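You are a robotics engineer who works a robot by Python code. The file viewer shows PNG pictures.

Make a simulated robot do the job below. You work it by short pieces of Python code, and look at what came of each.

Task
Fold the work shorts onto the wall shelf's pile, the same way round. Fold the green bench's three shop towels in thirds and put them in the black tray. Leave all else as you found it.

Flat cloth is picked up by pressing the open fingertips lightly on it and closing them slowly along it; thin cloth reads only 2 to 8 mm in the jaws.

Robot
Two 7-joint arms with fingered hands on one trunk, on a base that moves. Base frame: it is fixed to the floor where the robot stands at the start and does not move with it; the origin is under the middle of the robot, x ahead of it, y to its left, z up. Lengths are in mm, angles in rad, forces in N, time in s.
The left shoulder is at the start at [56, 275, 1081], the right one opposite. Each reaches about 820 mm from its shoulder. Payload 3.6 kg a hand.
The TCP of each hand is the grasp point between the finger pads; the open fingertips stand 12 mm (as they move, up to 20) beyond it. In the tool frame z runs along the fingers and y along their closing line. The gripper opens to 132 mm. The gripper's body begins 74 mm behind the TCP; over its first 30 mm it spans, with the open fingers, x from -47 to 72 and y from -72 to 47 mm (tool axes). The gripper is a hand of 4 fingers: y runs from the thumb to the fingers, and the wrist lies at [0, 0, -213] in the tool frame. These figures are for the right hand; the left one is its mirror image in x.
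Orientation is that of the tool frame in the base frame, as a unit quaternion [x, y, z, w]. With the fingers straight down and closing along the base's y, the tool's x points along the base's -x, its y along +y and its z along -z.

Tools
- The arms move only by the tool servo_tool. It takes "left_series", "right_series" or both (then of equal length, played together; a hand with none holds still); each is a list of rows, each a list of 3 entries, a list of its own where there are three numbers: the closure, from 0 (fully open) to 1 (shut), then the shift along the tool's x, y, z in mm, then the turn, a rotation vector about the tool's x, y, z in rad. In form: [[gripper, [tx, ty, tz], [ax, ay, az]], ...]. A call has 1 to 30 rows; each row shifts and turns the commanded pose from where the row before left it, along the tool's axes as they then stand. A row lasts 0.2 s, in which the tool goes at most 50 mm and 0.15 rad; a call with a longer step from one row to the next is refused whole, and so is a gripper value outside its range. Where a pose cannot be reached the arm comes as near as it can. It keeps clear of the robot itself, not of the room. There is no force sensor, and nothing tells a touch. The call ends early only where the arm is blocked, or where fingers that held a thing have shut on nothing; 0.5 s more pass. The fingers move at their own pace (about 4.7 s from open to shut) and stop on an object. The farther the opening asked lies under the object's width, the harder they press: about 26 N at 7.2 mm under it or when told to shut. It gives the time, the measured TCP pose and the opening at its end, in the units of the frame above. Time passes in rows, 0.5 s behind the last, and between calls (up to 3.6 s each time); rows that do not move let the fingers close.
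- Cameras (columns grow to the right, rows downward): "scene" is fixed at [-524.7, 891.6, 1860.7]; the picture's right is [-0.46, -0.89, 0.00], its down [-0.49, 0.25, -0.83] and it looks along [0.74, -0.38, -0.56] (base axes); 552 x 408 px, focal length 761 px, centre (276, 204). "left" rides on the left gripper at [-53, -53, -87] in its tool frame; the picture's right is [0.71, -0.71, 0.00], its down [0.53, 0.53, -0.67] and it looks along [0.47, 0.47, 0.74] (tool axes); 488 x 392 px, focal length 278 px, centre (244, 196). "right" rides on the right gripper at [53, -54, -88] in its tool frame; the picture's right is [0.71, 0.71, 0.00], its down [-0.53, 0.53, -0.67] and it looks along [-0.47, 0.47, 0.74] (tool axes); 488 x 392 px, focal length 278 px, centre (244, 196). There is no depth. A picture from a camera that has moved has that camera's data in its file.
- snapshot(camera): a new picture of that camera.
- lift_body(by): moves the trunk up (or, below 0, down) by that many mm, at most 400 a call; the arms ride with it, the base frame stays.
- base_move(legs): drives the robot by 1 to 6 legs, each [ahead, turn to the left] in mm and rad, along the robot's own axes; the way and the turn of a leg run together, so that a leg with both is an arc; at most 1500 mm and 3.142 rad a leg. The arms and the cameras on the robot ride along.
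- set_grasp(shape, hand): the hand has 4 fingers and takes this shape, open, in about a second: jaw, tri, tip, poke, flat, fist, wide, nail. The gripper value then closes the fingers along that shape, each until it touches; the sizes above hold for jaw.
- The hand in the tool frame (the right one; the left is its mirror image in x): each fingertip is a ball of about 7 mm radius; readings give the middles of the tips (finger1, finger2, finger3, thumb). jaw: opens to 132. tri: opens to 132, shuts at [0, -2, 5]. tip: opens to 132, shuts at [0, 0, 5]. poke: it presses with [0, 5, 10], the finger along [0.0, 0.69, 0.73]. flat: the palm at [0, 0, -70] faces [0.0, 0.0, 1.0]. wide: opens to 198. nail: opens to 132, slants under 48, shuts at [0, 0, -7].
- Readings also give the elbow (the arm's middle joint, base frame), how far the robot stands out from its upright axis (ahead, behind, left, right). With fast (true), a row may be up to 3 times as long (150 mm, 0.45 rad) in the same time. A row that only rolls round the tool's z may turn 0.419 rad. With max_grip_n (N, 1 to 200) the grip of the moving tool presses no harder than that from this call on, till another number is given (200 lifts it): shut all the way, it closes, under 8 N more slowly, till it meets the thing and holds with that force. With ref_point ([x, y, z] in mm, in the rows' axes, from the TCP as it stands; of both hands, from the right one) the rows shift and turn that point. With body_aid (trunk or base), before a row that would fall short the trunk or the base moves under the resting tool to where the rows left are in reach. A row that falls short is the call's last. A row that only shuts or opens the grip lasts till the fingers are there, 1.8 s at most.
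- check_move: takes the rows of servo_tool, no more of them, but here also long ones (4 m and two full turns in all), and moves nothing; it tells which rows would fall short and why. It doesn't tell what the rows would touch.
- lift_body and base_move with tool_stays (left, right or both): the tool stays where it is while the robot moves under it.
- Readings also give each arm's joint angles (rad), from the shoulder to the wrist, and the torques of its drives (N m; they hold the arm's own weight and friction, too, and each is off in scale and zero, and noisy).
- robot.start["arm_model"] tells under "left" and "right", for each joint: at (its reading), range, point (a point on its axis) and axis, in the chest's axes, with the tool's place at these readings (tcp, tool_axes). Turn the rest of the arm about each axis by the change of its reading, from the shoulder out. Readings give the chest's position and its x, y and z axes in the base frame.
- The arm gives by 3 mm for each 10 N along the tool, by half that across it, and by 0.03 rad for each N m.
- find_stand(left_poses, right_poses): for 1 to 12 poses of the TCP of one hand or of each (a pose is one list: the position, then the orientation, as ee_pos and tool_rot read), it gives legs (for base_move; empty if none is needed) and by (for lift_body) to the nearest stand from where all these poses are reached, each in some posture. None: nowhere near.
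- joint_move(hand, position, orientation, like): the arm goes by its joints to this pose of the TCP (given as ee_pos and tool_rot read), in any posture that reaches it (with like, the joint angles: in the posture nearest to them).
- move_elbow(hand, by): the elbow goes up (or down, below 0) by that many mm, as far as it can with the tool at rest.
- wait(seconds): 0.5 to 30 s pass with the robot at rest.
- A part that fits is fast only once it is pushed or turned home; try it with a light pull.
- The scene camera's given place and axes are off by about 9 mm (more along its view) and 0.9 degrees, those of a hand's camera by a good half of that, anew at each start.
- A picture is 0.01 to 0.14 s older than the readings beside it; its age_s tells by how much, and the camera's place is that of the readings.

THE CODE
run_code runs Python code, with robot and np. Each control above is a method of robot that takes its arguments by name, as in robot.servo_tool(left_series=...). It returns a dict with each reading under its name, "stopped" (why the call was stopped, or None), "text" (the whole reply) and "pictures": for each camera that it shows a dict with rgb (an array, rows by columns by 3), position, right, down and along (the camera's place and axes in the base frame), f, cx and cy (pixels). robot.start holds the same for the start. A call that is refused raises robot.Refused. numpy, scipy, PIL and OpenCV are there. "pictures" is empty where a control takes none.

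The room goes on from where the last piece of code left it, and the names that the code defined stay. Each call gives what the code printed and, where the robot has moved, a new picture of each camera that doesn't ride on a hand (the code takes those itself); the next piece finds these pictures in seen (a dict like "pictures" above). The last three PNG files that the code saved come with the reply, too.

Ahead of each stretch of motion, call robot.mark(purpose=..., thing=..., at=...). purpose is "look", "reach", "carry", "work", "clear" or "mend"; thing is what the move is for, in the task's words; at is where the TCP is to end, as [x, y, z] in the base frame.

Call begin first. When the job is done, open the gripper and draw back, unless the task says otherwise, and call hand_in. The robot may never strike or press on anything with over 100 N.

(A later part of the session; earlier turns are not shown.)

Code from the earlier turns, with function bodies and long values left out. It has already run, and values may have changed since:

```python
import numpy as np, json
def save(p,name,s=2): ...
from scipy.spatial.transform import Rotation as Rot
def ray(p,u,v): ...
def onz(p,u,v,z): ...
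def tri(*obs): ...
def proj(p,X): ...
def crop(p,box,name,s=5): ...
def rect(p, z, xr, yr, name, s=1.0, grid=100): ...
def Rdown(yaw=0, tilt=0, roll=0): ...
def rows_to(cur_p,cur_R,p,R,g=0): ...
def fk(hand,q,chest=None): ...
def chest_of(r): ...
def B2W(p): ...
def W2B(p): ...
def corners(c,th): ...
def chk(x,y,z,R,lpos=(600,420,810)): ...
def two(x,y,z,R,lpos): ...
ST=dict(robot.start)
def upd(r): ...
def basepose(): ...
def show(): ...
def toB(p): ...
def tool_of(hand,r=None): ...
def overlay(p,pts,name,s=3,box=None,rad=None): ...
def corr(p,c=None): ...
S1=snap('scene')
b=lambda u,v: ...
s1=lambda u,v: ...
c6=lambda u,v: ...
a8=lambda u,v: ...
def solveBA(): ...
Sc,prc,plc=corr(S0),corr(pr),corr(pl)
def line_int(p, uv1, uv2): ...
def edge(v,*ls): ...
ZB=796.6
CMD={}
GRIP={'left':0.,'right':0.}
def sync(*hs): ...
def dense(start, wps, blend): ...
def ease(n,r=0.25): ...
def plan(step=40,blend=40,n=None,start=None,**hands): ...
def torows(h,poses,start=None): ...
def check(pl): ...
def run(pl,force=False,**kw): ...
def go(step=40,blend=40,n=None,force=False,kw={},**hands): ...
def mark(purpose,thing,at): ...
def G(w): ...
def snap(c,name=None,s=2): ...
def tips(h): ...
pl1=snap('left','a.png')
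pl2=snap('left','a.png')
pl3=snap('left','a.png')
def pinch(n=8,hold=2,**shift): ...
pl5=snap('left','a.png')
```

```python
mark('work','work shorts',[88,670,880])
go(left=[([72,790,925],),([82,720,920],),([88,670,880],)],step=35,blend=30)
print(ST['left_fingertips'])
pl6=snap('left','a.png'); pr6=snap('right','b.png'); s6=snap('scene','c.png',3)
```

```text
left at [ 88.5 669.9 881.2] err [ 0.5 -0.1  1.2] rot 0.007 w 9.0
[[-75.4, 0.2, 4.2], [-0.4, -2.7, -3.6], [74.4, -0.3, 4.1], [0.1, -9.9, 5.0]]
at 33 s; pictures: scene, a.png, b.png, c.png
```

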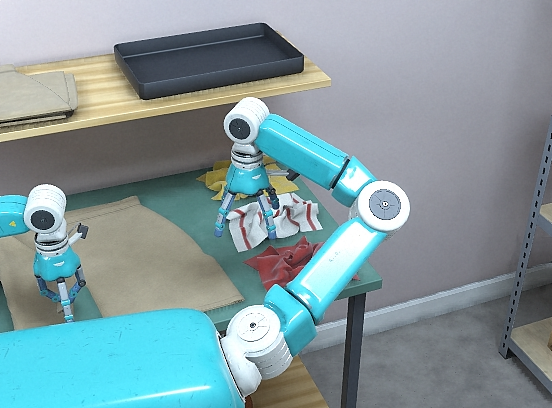

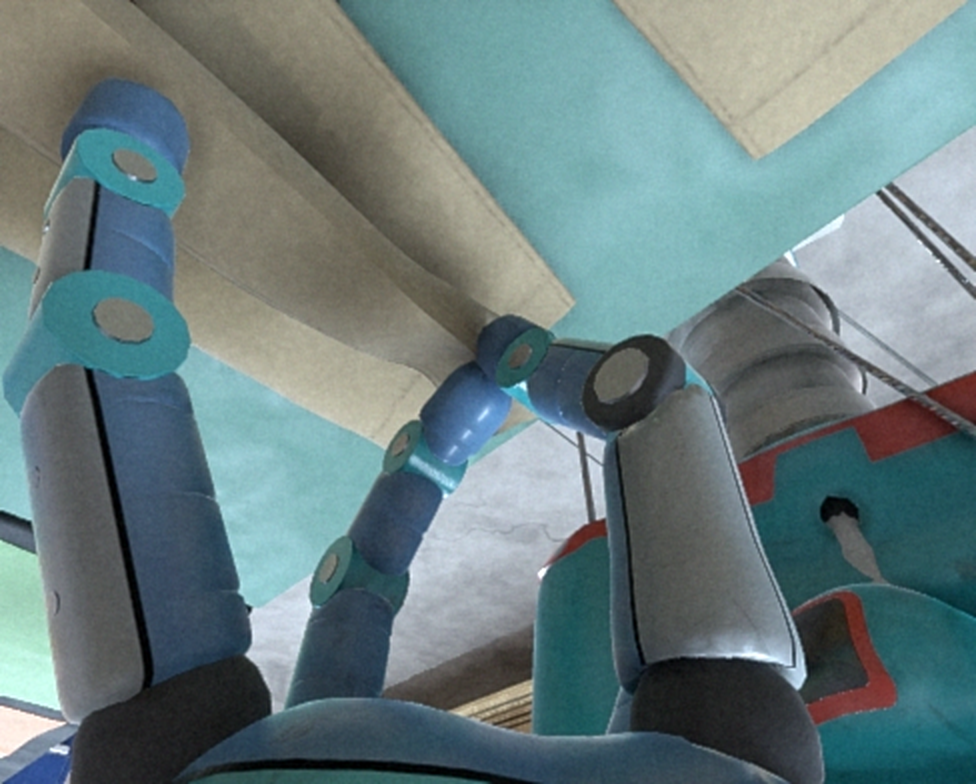

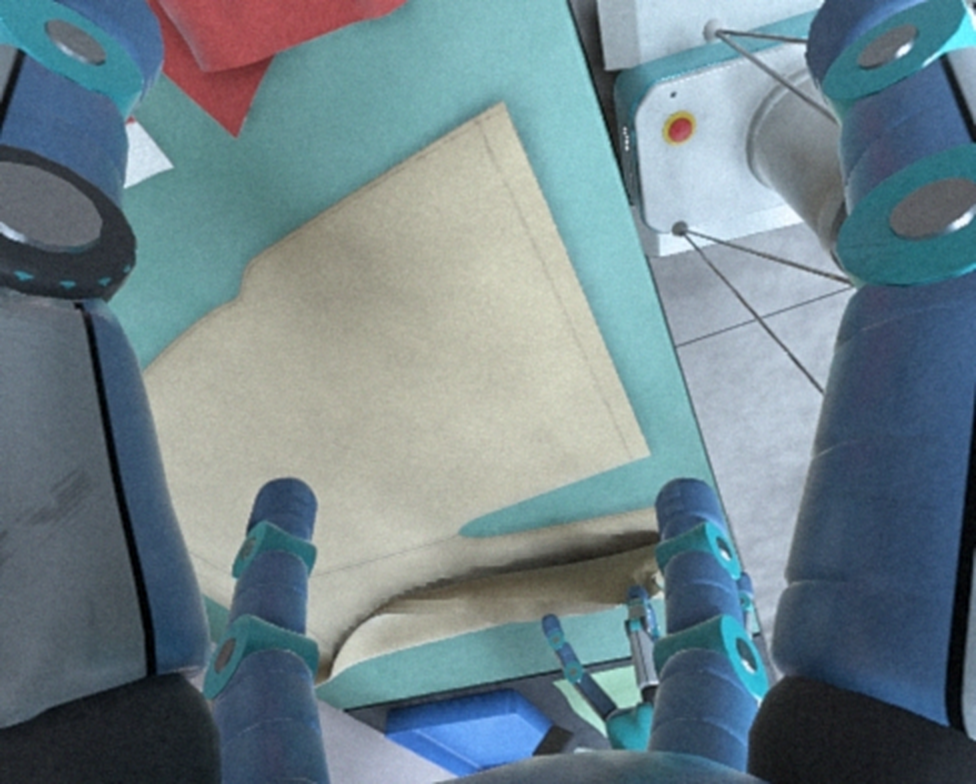

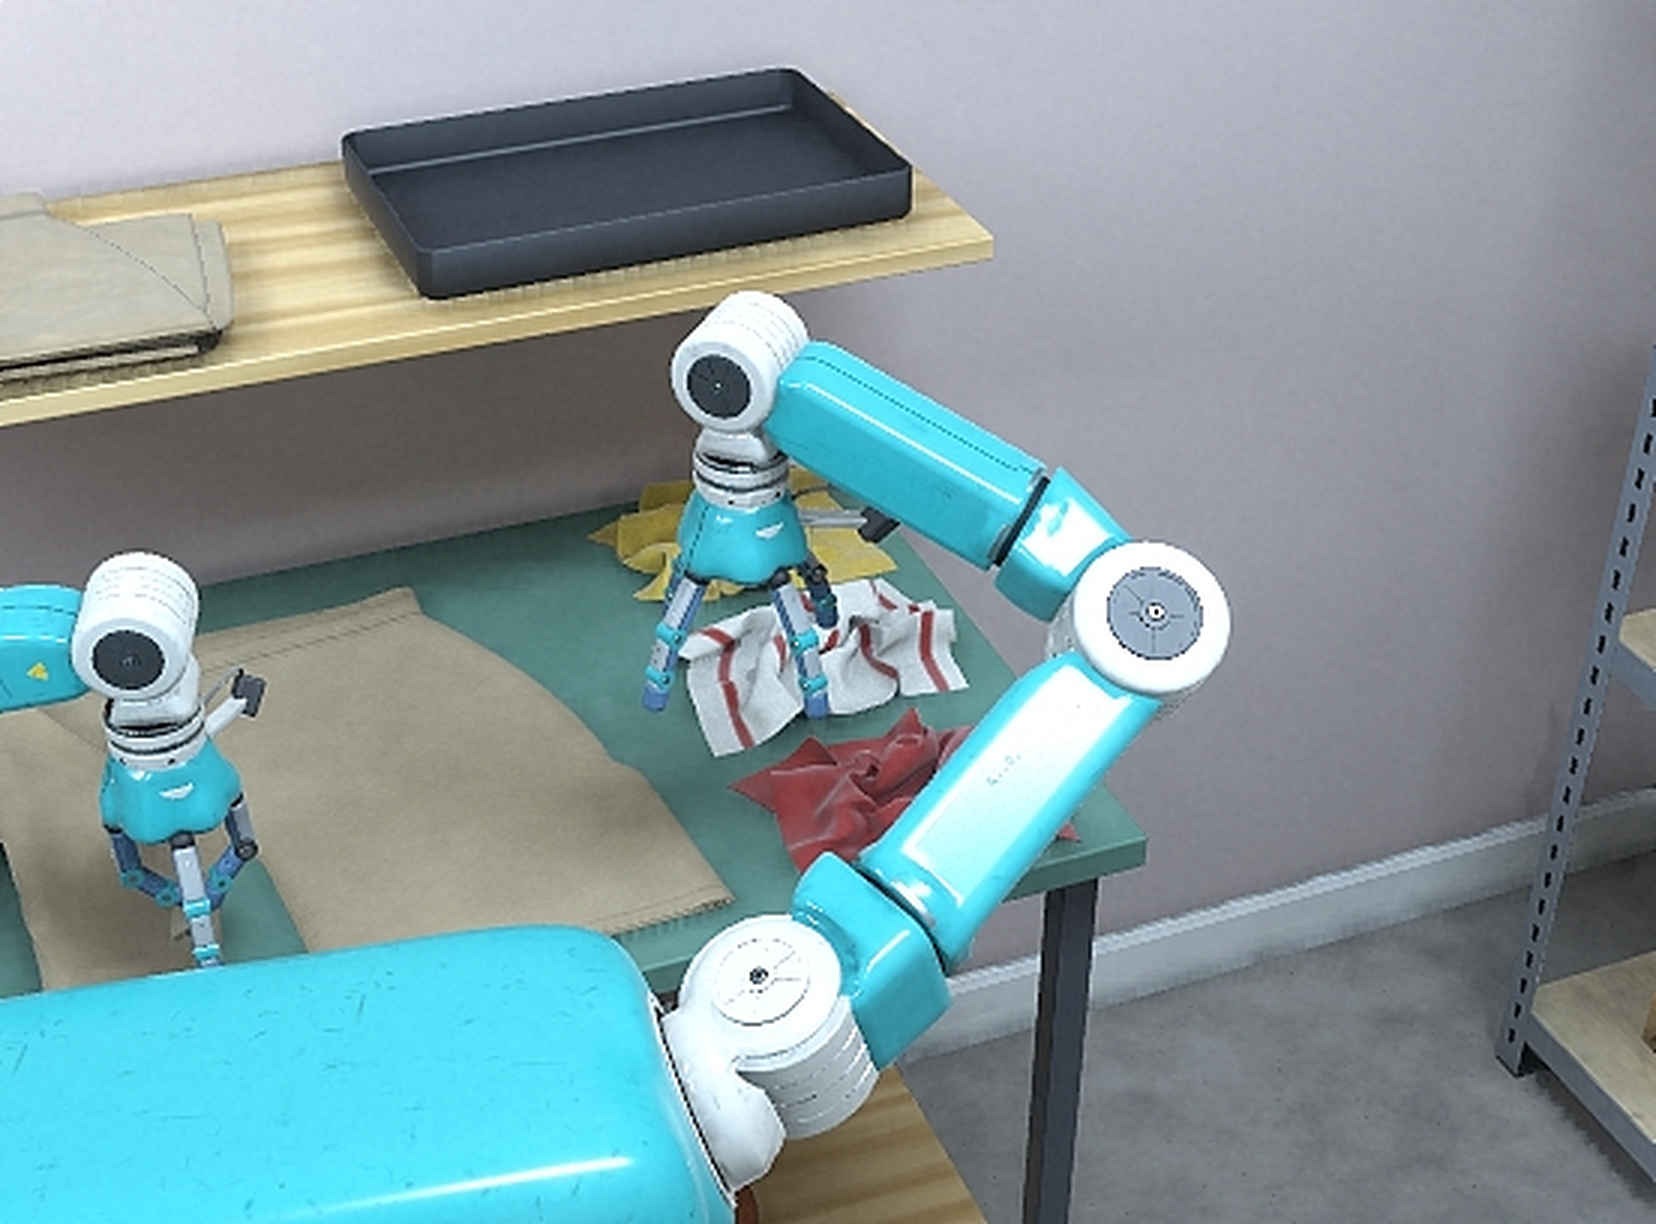

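```python
crop(pr6,(140,235,400,365),'a.png',6)
crop(s6,(0,190,140,335),'b.png',8)
rect(pr6,ZB+8,(-50,620),(280,1000),'c.png',1.6)
```

```text
at 33 s; pictures: a.png, b.png, c.png
```

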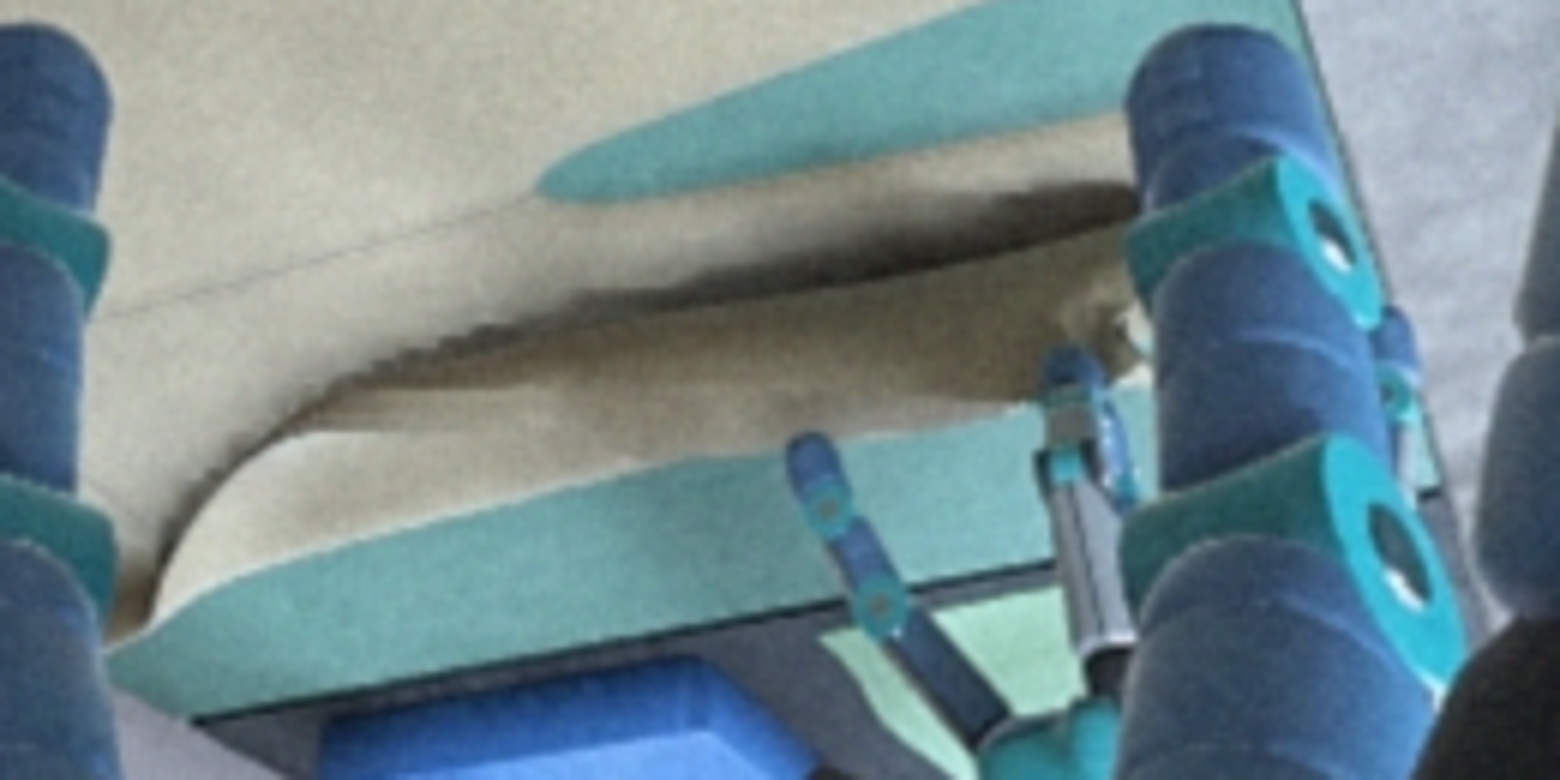

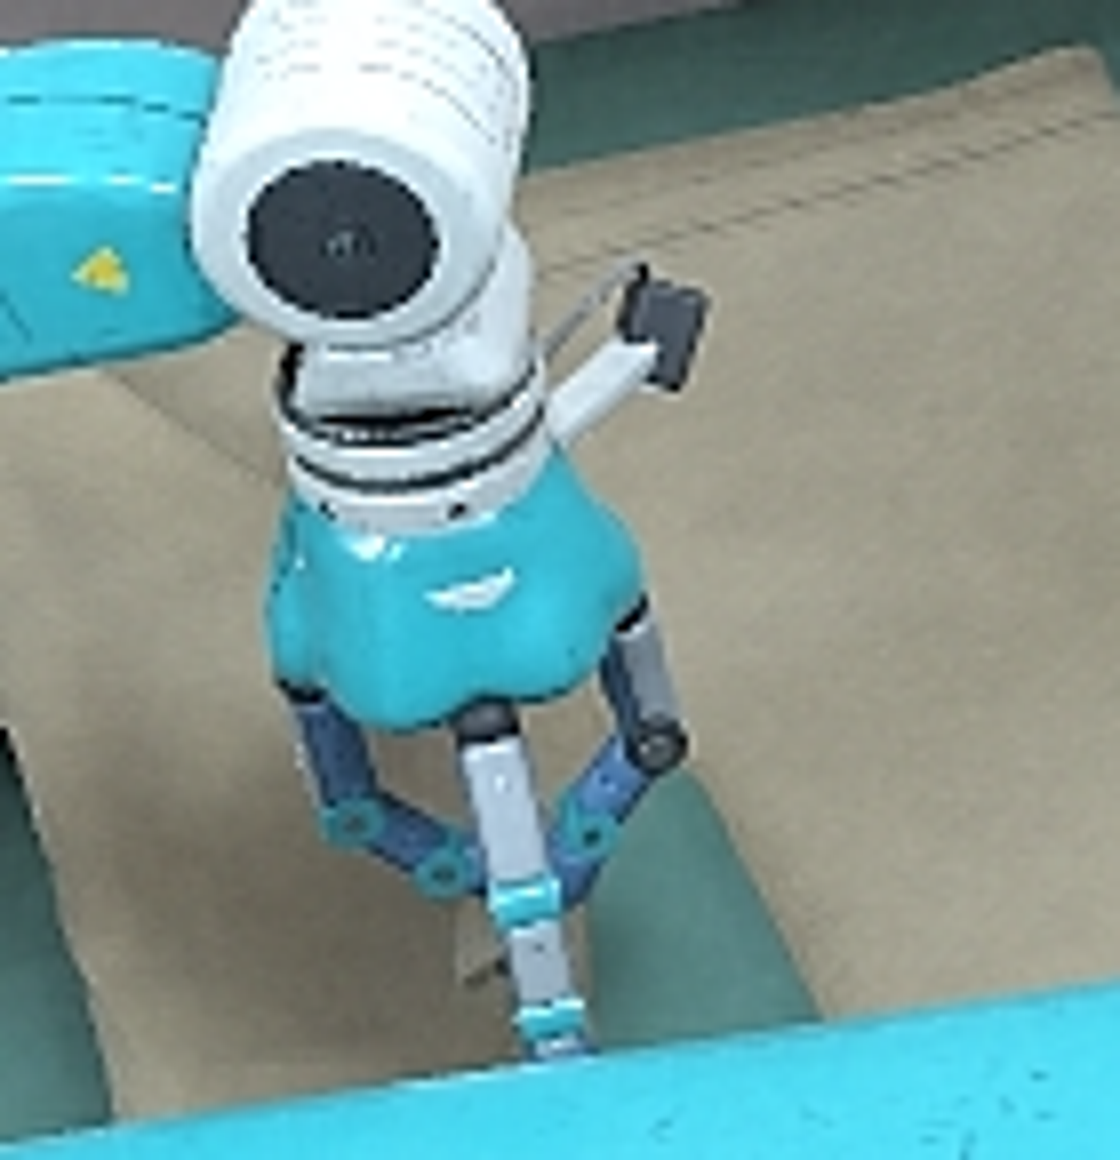

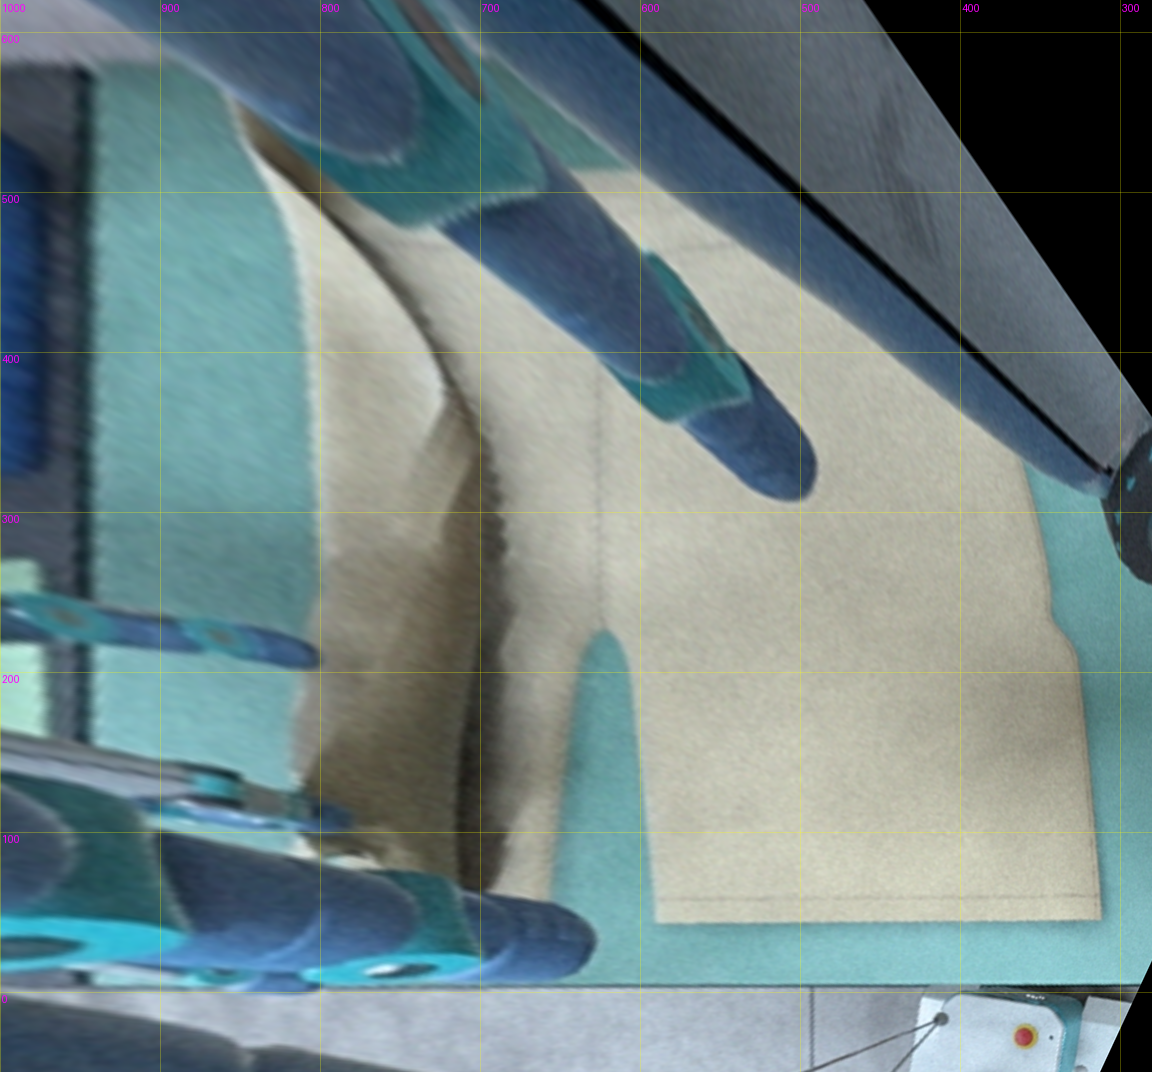

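```python
mark('work','work shorts',[90,640,830])
go(left=[([90,640,830],)],step=25)
mark('clear','work shorts',[95,610,900])
p,R=CMD['left']
pl={'left':[(p,R,G(12)),(p,R,G(20)),(p+[0,-3,2],R,G(28)),(p+[0,-8,6],R,G(36)),(p+[0,-16,14],R,G(40)),(p+[2,-24,28],R,G(40)),(p+[4,-28,48],R,G(40)),(p+[5,-30,70],R,G(40))]}
run(pl)
print(ST['left_fingertips'])
pl7=snap('left','a.png'); pr7=snap('right','b.png'); rect(pr7,ZB+8,(-50,620),(280,1000),'c.png',1.6)
```

```text
left at [ 90.8 639.6 830.9] err [ 0.8 -0.4  0.9] rot 0.004 w 9.0
left at [ 94.7 610.3 901.9] err [-0.3  0.3  1.9] rot 0.006 w 40.6
[[-95.0, -0.2, -9.1], [0.2, 26.9, 5.2], [93.1, 0.1, -7.4], [0.2, -26.9, 4.8]]
at 37 s; pictures: scene, a.png, b.png, c.png
```

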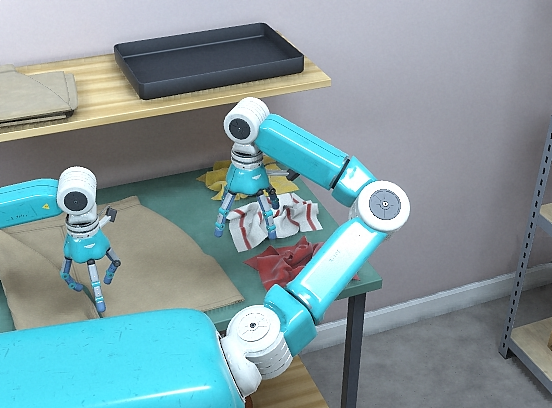

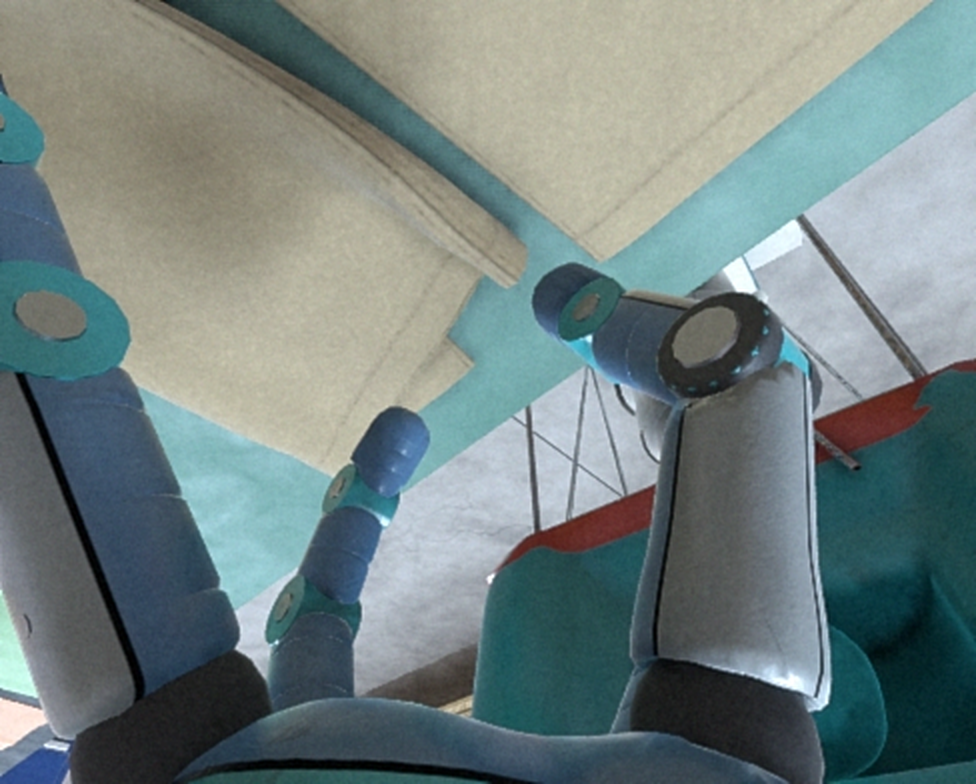

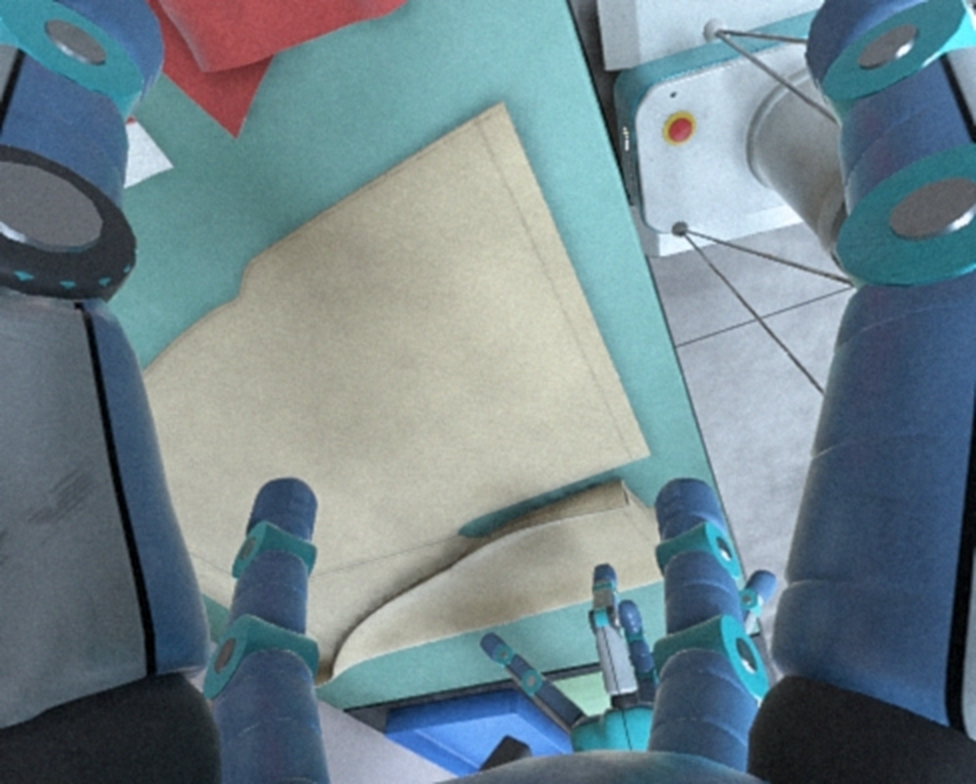

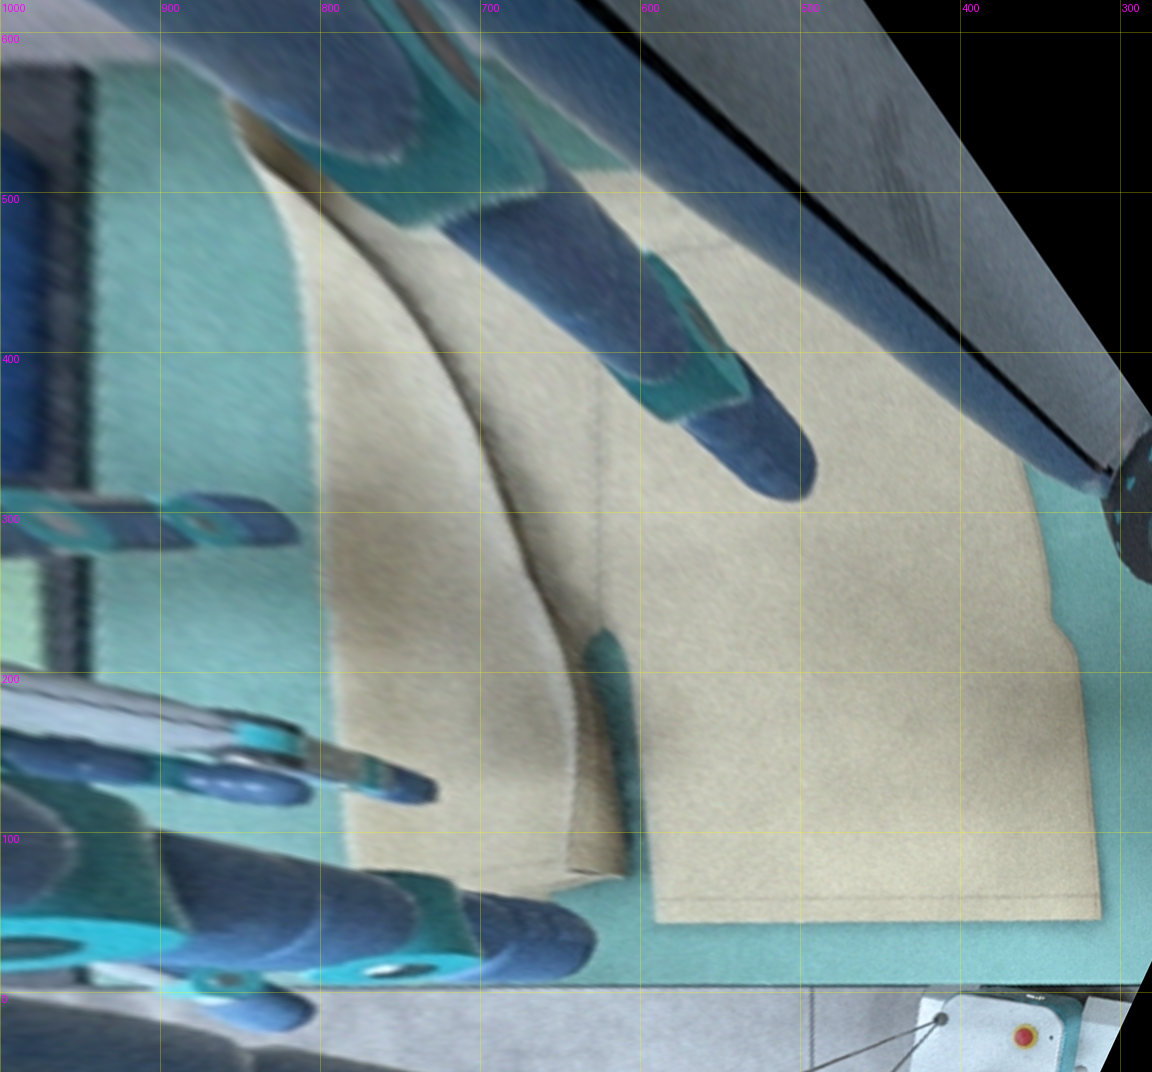

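```python
def rob(X):
    u,v,h=basepose(); return Rot.from_euler('z',-h).apply(np.array(X)-[u,v,0])
# silhouette rays of the chest
for p,uv in [(pl7,(490,580)),(pl7,(478,700)),(pl6,(540,575)),(pl6,(535,720)),(pl5,(762,470)),(pl5,(835,690)),(pl3,(935,520)),(pl1,(890,440))]:
    o,d=ray(p,uv[0]/2,uv[1]/2); print([rob(o+d*s).round() for s in (200,250,300)])
print(rob(tri((pl7,490/2,580/2),(pl6,540/2,575/2))[0]), rob(tri((pl5,762/2,470/2),(pl6,540/2,575/2),(pl7,490/2,580/2),(pl1,890/2,440/2))[0]))
S1c=corr(S1)
for x in(-80,-110,-140):
    out=[]
    for uv in [(237,345),(100,400),(190,125)]:
        o,d=ray(S1c,*uv); o2=rob(o); d2=rob(o+d)-o2; out.append((o2+d2*(x-o2[0])/d2[0]).round())
    print(x,out)
```

```text
[array([310.,  50., 893.]), array([275.,  76., 869.]), array([240., 101., 844.])]
[array([301.,  62., 926.]), array([263.,  91., 909.]), array([226., 119., 893.])]
[array([286.,  94., 871.]), array([249., 116., 846.]), array([212., 138., 821.])]
[array([274., 106., 910.]), array([233., 132., 895.]), array([193., 157., 880.])]
[array([220., 200., 855.]), array([180., 203., 826.]), array([139., 206., 797.])]
[array([193., 209., 911.]), array([145., 214., 896.]), array([ 98., 219., 881.])]
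[array([197., 221., 810.]), array([153., 215., 787.]), array([109., 210., 765.])]
[array([209., 225., 840.]), array([168., 219., 812.]), array([127., 213., 784.])]
[103.63779715 201.15431154 748.        ] [ 88.06652425 208.11961557 748.1       ]
-80 [array([ -80., -213., 1130.]), array([ -80.,  -22., 1068.]), array([ -80., -170., 1473.])]
-110 [array([-110., -209., 1160.]), array([-110.,  -25., 1100.]), array([-110., -167., 1488.])]
-140 [array([-140., -204., 1189.]), array([-140.,  -28., 1132.]), array([-140., -165., 1504.])]
at 37 s; pictures: none, as the robot has not moved
```

```python
mark('reach','work shorts',[235,790,868])
go(left=[([235,790,868],)],step=45)
u,v,h=basepose()
upd(robot.base_move(legs=[[0,-1.0-h]],tool_stays='left')); sync(); show()
pr8=snap('right','a.png')
print(check(plan(left=[([500,805,866],Rdown())])))
```

```text
left at [234.8 791.7 868.7] err [-0.2  1.7  0.7] rot 0.004 w 40.6
t 45.6 base [-261.729  693.052   -0.866] chest [-239.  669.  956.] travel [-233.0, 443.0]
left [235.3 788.1 868.7] w 40.6 q [1.391, 2.344, -1.075, 2.431, -1.056, 1.456, -0.243] sh [ -1. 817. 967.] elb [ 141. 1062. 1102.] wr [ 235.  789. 1083.]
right [-275.5  169.1 1011. ] w 131.9 q [1.892, 1.541, -1.038, 1.847, 2.096, -1.997, -1.189] sh [-422.  459.  976.] elb [-533.  190. 1093.] wr [-276.  170. 1226.]
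every row is in reach
at 46 s; pictures: scene, a.png
```

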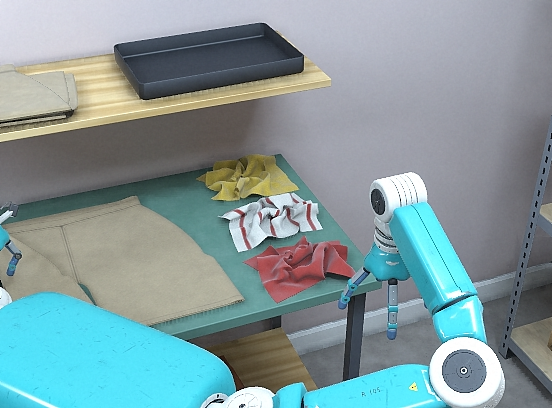

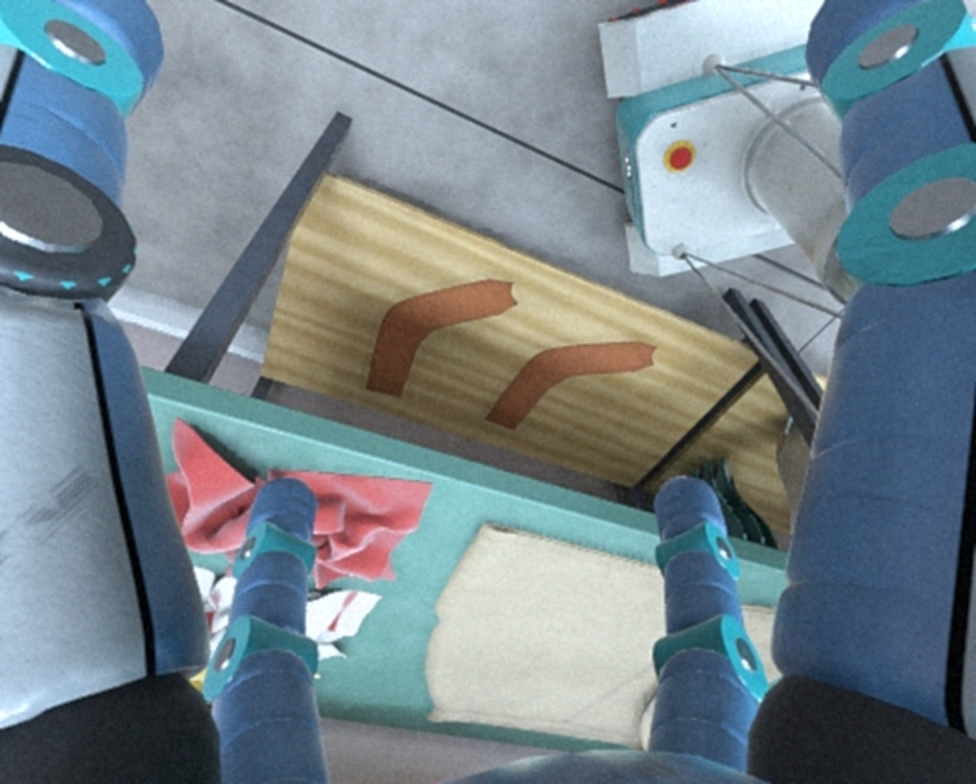

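```python
mark('reach','work shorts',[400,795,852])
go(left=[([260,792,852],),([400,795,852],)],step=35); show()
pl9=snap('left','a.png')
```

```text
left at [399.8 794.6 852. ] err [-0.2 -0.4 -0. ] rot 0.003 w 40.6
t 47.3 base [-261.729  693.052   -0.866] chest [-239.  669.  956.] travel [-233.0, 443.0]
left [399.8 794.6 852. ] w 40.6 q [1.267, 2.07, -1.161, 1.824, -1.199, 1.487, -0.609] sh [ -1. 818. 965.] elb [ 213. 1016. 1081.] wr [ 400.  795. 1067.]
right [-275.9  169.1 1011. ] w 131.9 q [1.892, 1.541, -1.038, 1.847, 2.094, -1.997, -1.189] sh [-422.  459.  976.] elb [-533.  191. 1093.] wr [-276.  170. 1226.]
at 47 s; pictures: scene, a.png
```

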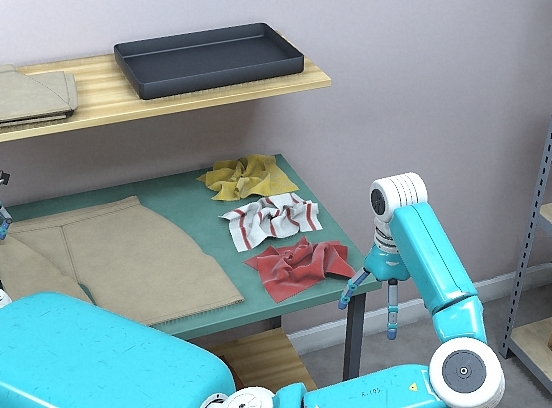

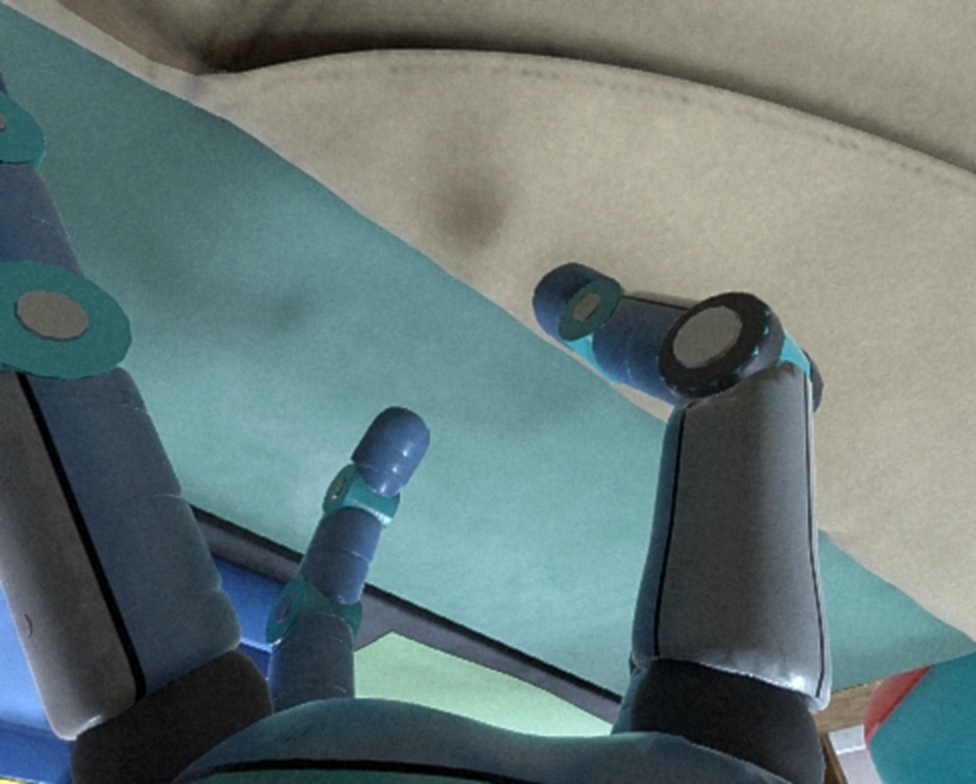

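```python
s9=snap('scene')
print('bench back',onz(Sc,0,625/3,ZB),onz(Sc,838/3,462/3,ZB),onz(pr6,400/2,705/2,ZB),onz(pr8,500/2,733/2,ZB))
print('shelf back',onz(Sc,342/3,163/3,1158),onz(Sc,50/3,207/3,1158),onz(prc,140+100/6,210+672/6,1158),onz(prc,140+920/6,210+895/6,1158))
print('shelf back tri',edge(600,line_int(Sc,(342/3,163/3),(50/3,207/3)),line_int(prc,(140+120/6,210+678/6),(140+920/6,210+895/6))))
print('waist low edge',tri((pl9,198/2,76/2),(pr7,333/2,668/2)))
for z in (810,820,830): print(z,onz(pl9,198/2,76/2,z).round(),onz(pl9,30/2,0,z).round(),onz(pl9,400/2,50/2,z).round())
crop(pr7,(145,300,215,355),'a.png',14)
```

```text
bench back [598.9905858  766.52771569 796.6       ] [595.97496407  15.09046675 796.6       ] [505.52400913 981.7357142  796.6       ] [555.17007571 566.52372756 796.6       ]
shelf back [ 595.61343247  437.93219518 1158.        ] [ 591.66423894  661.10654394 1158.        ] [ 607.64744777  621.46825252 1158.        ] [ 596.78484109  948.99586433 1158.        ]
shelf back tri [ 828.4 1060.4]
waist low edge (array([478.8, 792.8, 818.2]), [3.1, 3.1])
810 [478. 799. 810.] [508. 810. 810.] [451. 765. 810.]
820 [476. 794. 820.] [504. 804. 820.] [451. 763. 820.]
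830 [475. 789. 830.] [500. 798. 830.] [451. 761. 830.]
at 47 s; pictures: a.png
```

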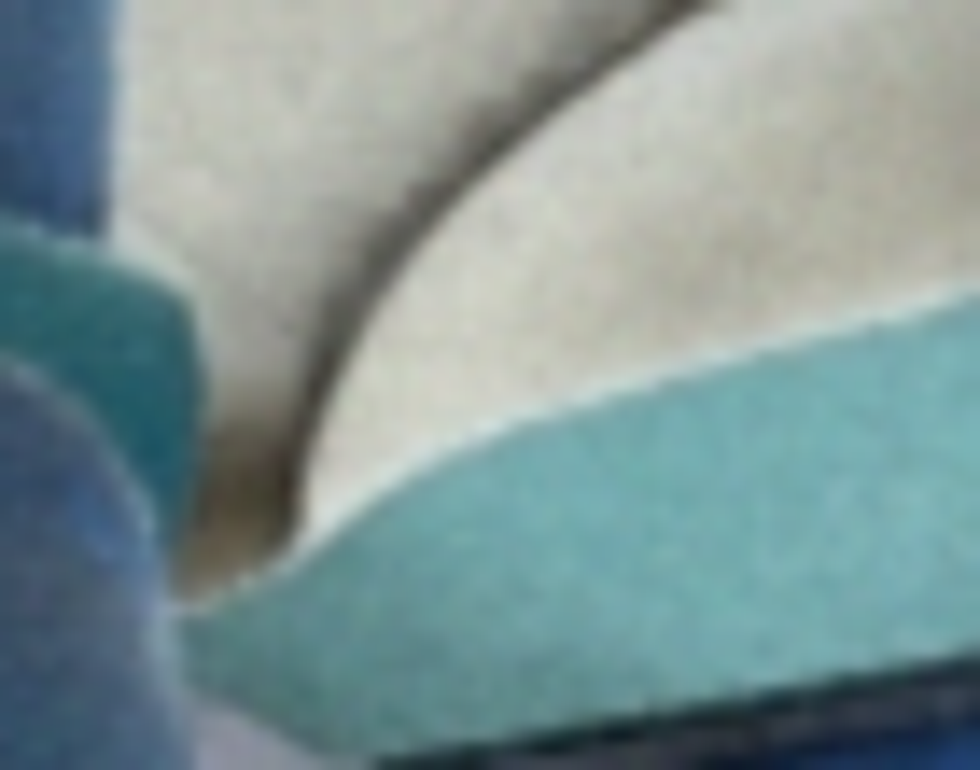

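```python
mark('reach','work shorts',[484,797,852])
go(left=[([484,797,852],Rdown(0,0,-0.22))],step=30); show(); print(tips('left').round())
pl10=snap('left','a.png')
```

```text
left at [484.5 797.7 852.3] err [0.5 0.7 0.3] rot 0.005 w 40.6
t 48.4 base [-261.729  693.052   -0.866] chest [-239.  669.  956.] travel [-233.0, 443.0]
left [484.5 797.7 852.3] w 40.6 q [1.264, 1.861, -1.134, 1.4, -1.272, 1.588, -1.04] sh [ -1. 818. 965.] elb [ 255.  975. 1054.] wr [ 485.  799. 1067.]
right [-276.   169.1 1011. ] w 131.9 q [1.892, 1.541, -1.038, 1.847, 2.094, -1.997, -1.189] sh [-422.  459.  976.] elb [-533.  191. 1093.] wr [-277.  170. 1226.]
[[577. 777. 861.]
 [490. 824. 847.]
 [394. 818. 860.]
 [478. 771. 848.]]
at 48 s; pictures: scene, a.png
```

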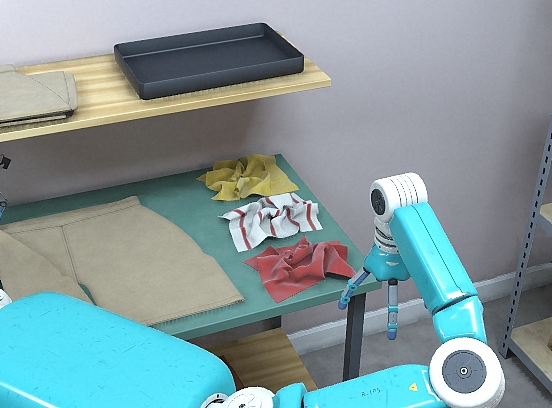

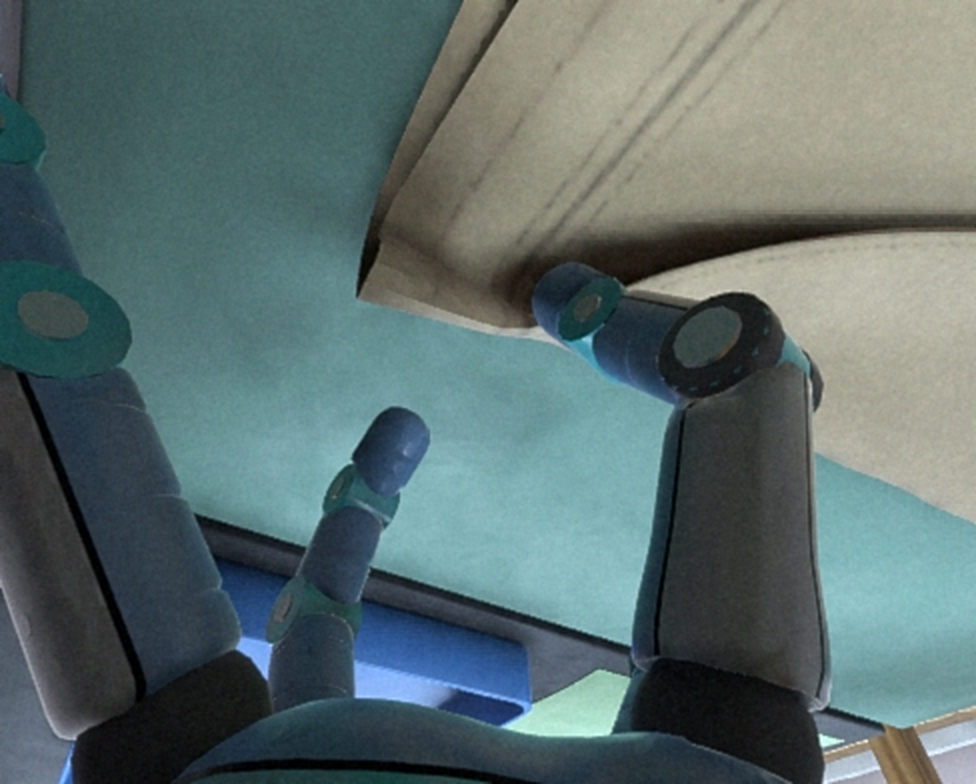

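```python
print('wall',onz(pl10,25/2,0,ZB),onz(pl10,20/2,90/2,ZB))
print('corner',tri((pl10,358/2,297/2),(pr7,145+170/14,300+612/14)))
for z in (805,815,825): print(z,[onz(pl10,a/2,b/2,z).round()[:2] for a,b in [(358,297),(382,237),(450,325),(520,335),(630,283),(520,245)]])
rect(pl10,815,(400,600),(700,900),'a.png',5,grid=20)
```

```text
wall [600.55474178 795.09716334 796.6       ] [600.53442379 815.72116858 796.6       ]
corner (array([513.8, 803.4, 830.4]), [0.5, 0.5])
805 [array([511., 821.]), array([513., 800.]), array([484., 816.]), array([464., 808.]), array([447., 776.]), array([480., 783.])]
815 [array([512., 814.]), array([514., 795.]), array([487., 809.]), array([468., 802.]), array([453., 773.]), array([484., 779.])]
825 [array([513., 807.]), array([515., 790.]), array([490., 803.]), array([473., 796.]), array([459., 769.]), array([487., 775.])]
at 48 s; pictures: a.png
```

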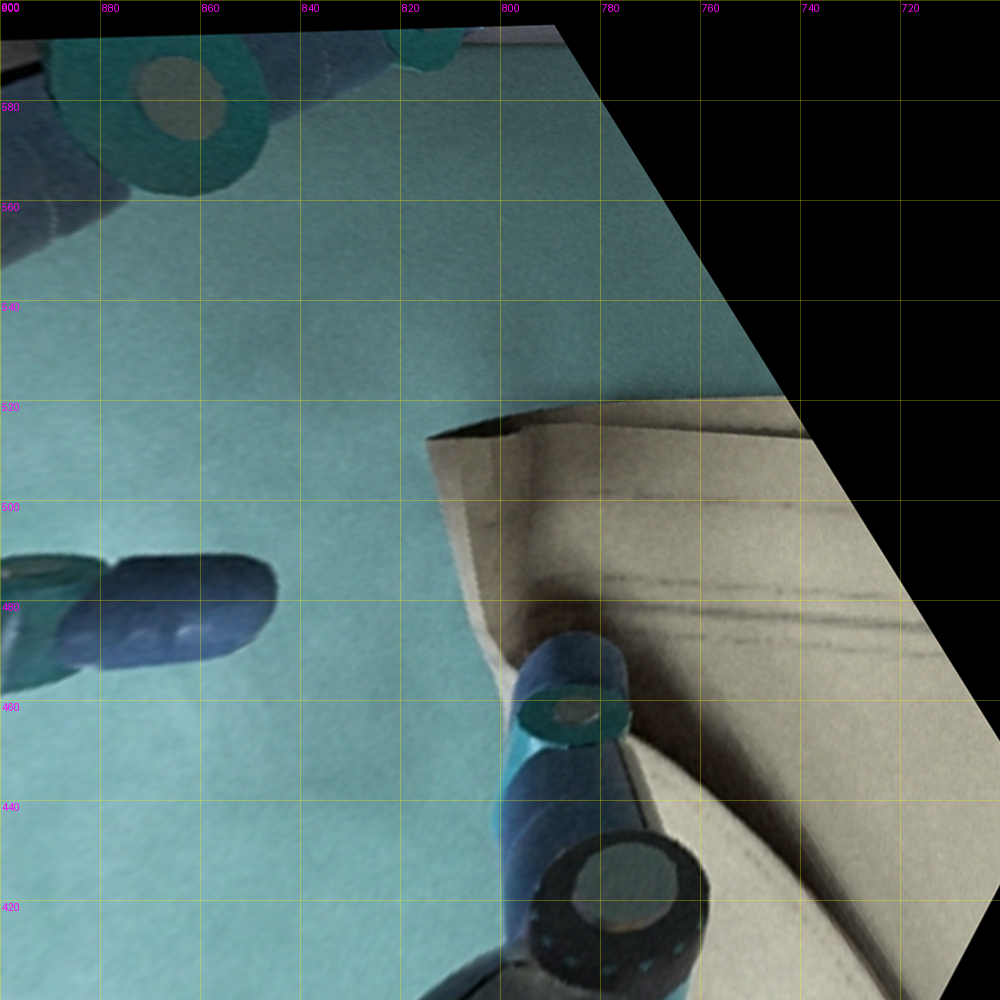

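```python
def pinch(n=8,hold=2,force_n=14,**shift):
    pl={}
    for h,s in shift.items():
        p,R=CMD[h]; g0=GRIP[h]; s=np.array(s,float)
        pl[h]=[(p+s*(i+1)/n,R,g0+(1-g0)*(i+1)/n) for i in range(n)]+[(p+s,R,1.0)]*hold
    return run(pl,force=True,max_grip_n=force_n)
mark('reach','work shorts',[491,799,814])
go(left=[([491,799,814],)],step=14)
pinch(left=[0,0,0])
print(ST['left_fingertips'])
pl11=snap('left','a.png')
```

```text
left at [491.7 798.8 814.6] err [ 0.7 -0.2  0.6] rot 0.005 w 40.6
left at [491.5 799.1 814.5] err [0.5 0.1 0.5] rot 0.005 w 11.5
[[-78.4, 0.1, 2.4], [0.7, 5.0, 2.4], [82.1, 0.9, 0.8], [0.4, -7.8, 3.0]]
at 54 s; pictures: scene, a.png
```

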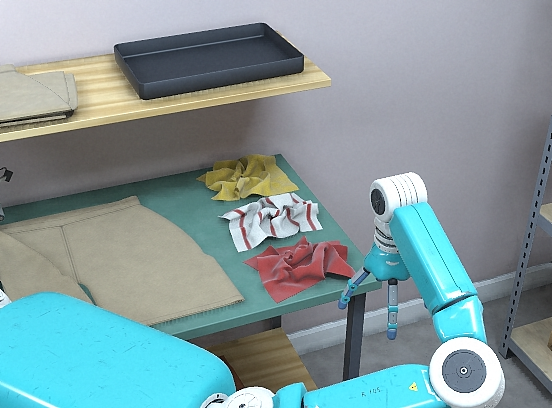

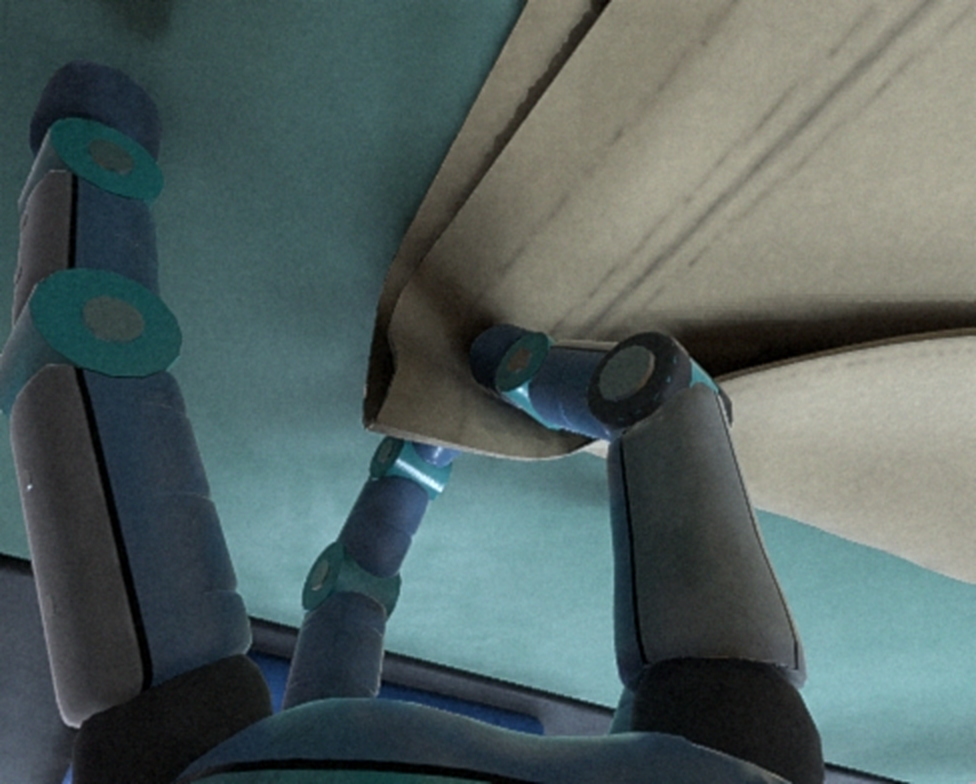

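```python
def Rt(az,tilt,yaw=0): # default hand turned by yaw about the vertical, then leaned so that the fingers point towards azimuth az
    return Rot.from_rotvec(tilt*np.array([np.sin(az),-np.cos(az),0]))*Rdown(0,0,yaw)
print(Rt(-np.pi/2,0.35).apply([0,0,1]))
mark('work','work shorts',[495,480,850])
go(left=[([490,775,850],),([488,720,866],),([488,600,868],Rt(-1.7,0.15,-0.15)),([495,490,850],Rt(-1.7,0.33,-0.15))],step=32,blend=30); show()
pl12=snap('left','a.png'); s12=snap('scene','b.png',3); pr12=snap('right','c.png')
```

```text
[ 2.09964351e-17 -3.42897807e-01 -9.39372713e-01]
left at [495.6 490.1 850.3] err [0.6 0.1 0.3] rot 0.004 w 11.5
t 56.6 base [-261.729  693.052   -0.866] chest [-239.  668.  955.] travel [-233.0, 443.0]
left [495.6 490.1 850.3] w 11.5 q [1.546, 1.131, -1.082, 0.834, -1.372, 1.515, -0.799] sh [ -1. 816. 969.] elb [ 306.  764. 1004.] wr [ 503.  558. 1054.]
right [-275.3  168.8 1010.9] w 131.9 q [1.892, 1.541, -1.038, 1.847, 2.096, -1.997, -1.189] sh [-422.  459.  976.] elb [-533.  190. 1093.] wr [-276.  170. 1225.]
at 57 s; pictures: scene, a.png, b.png, c.png
```

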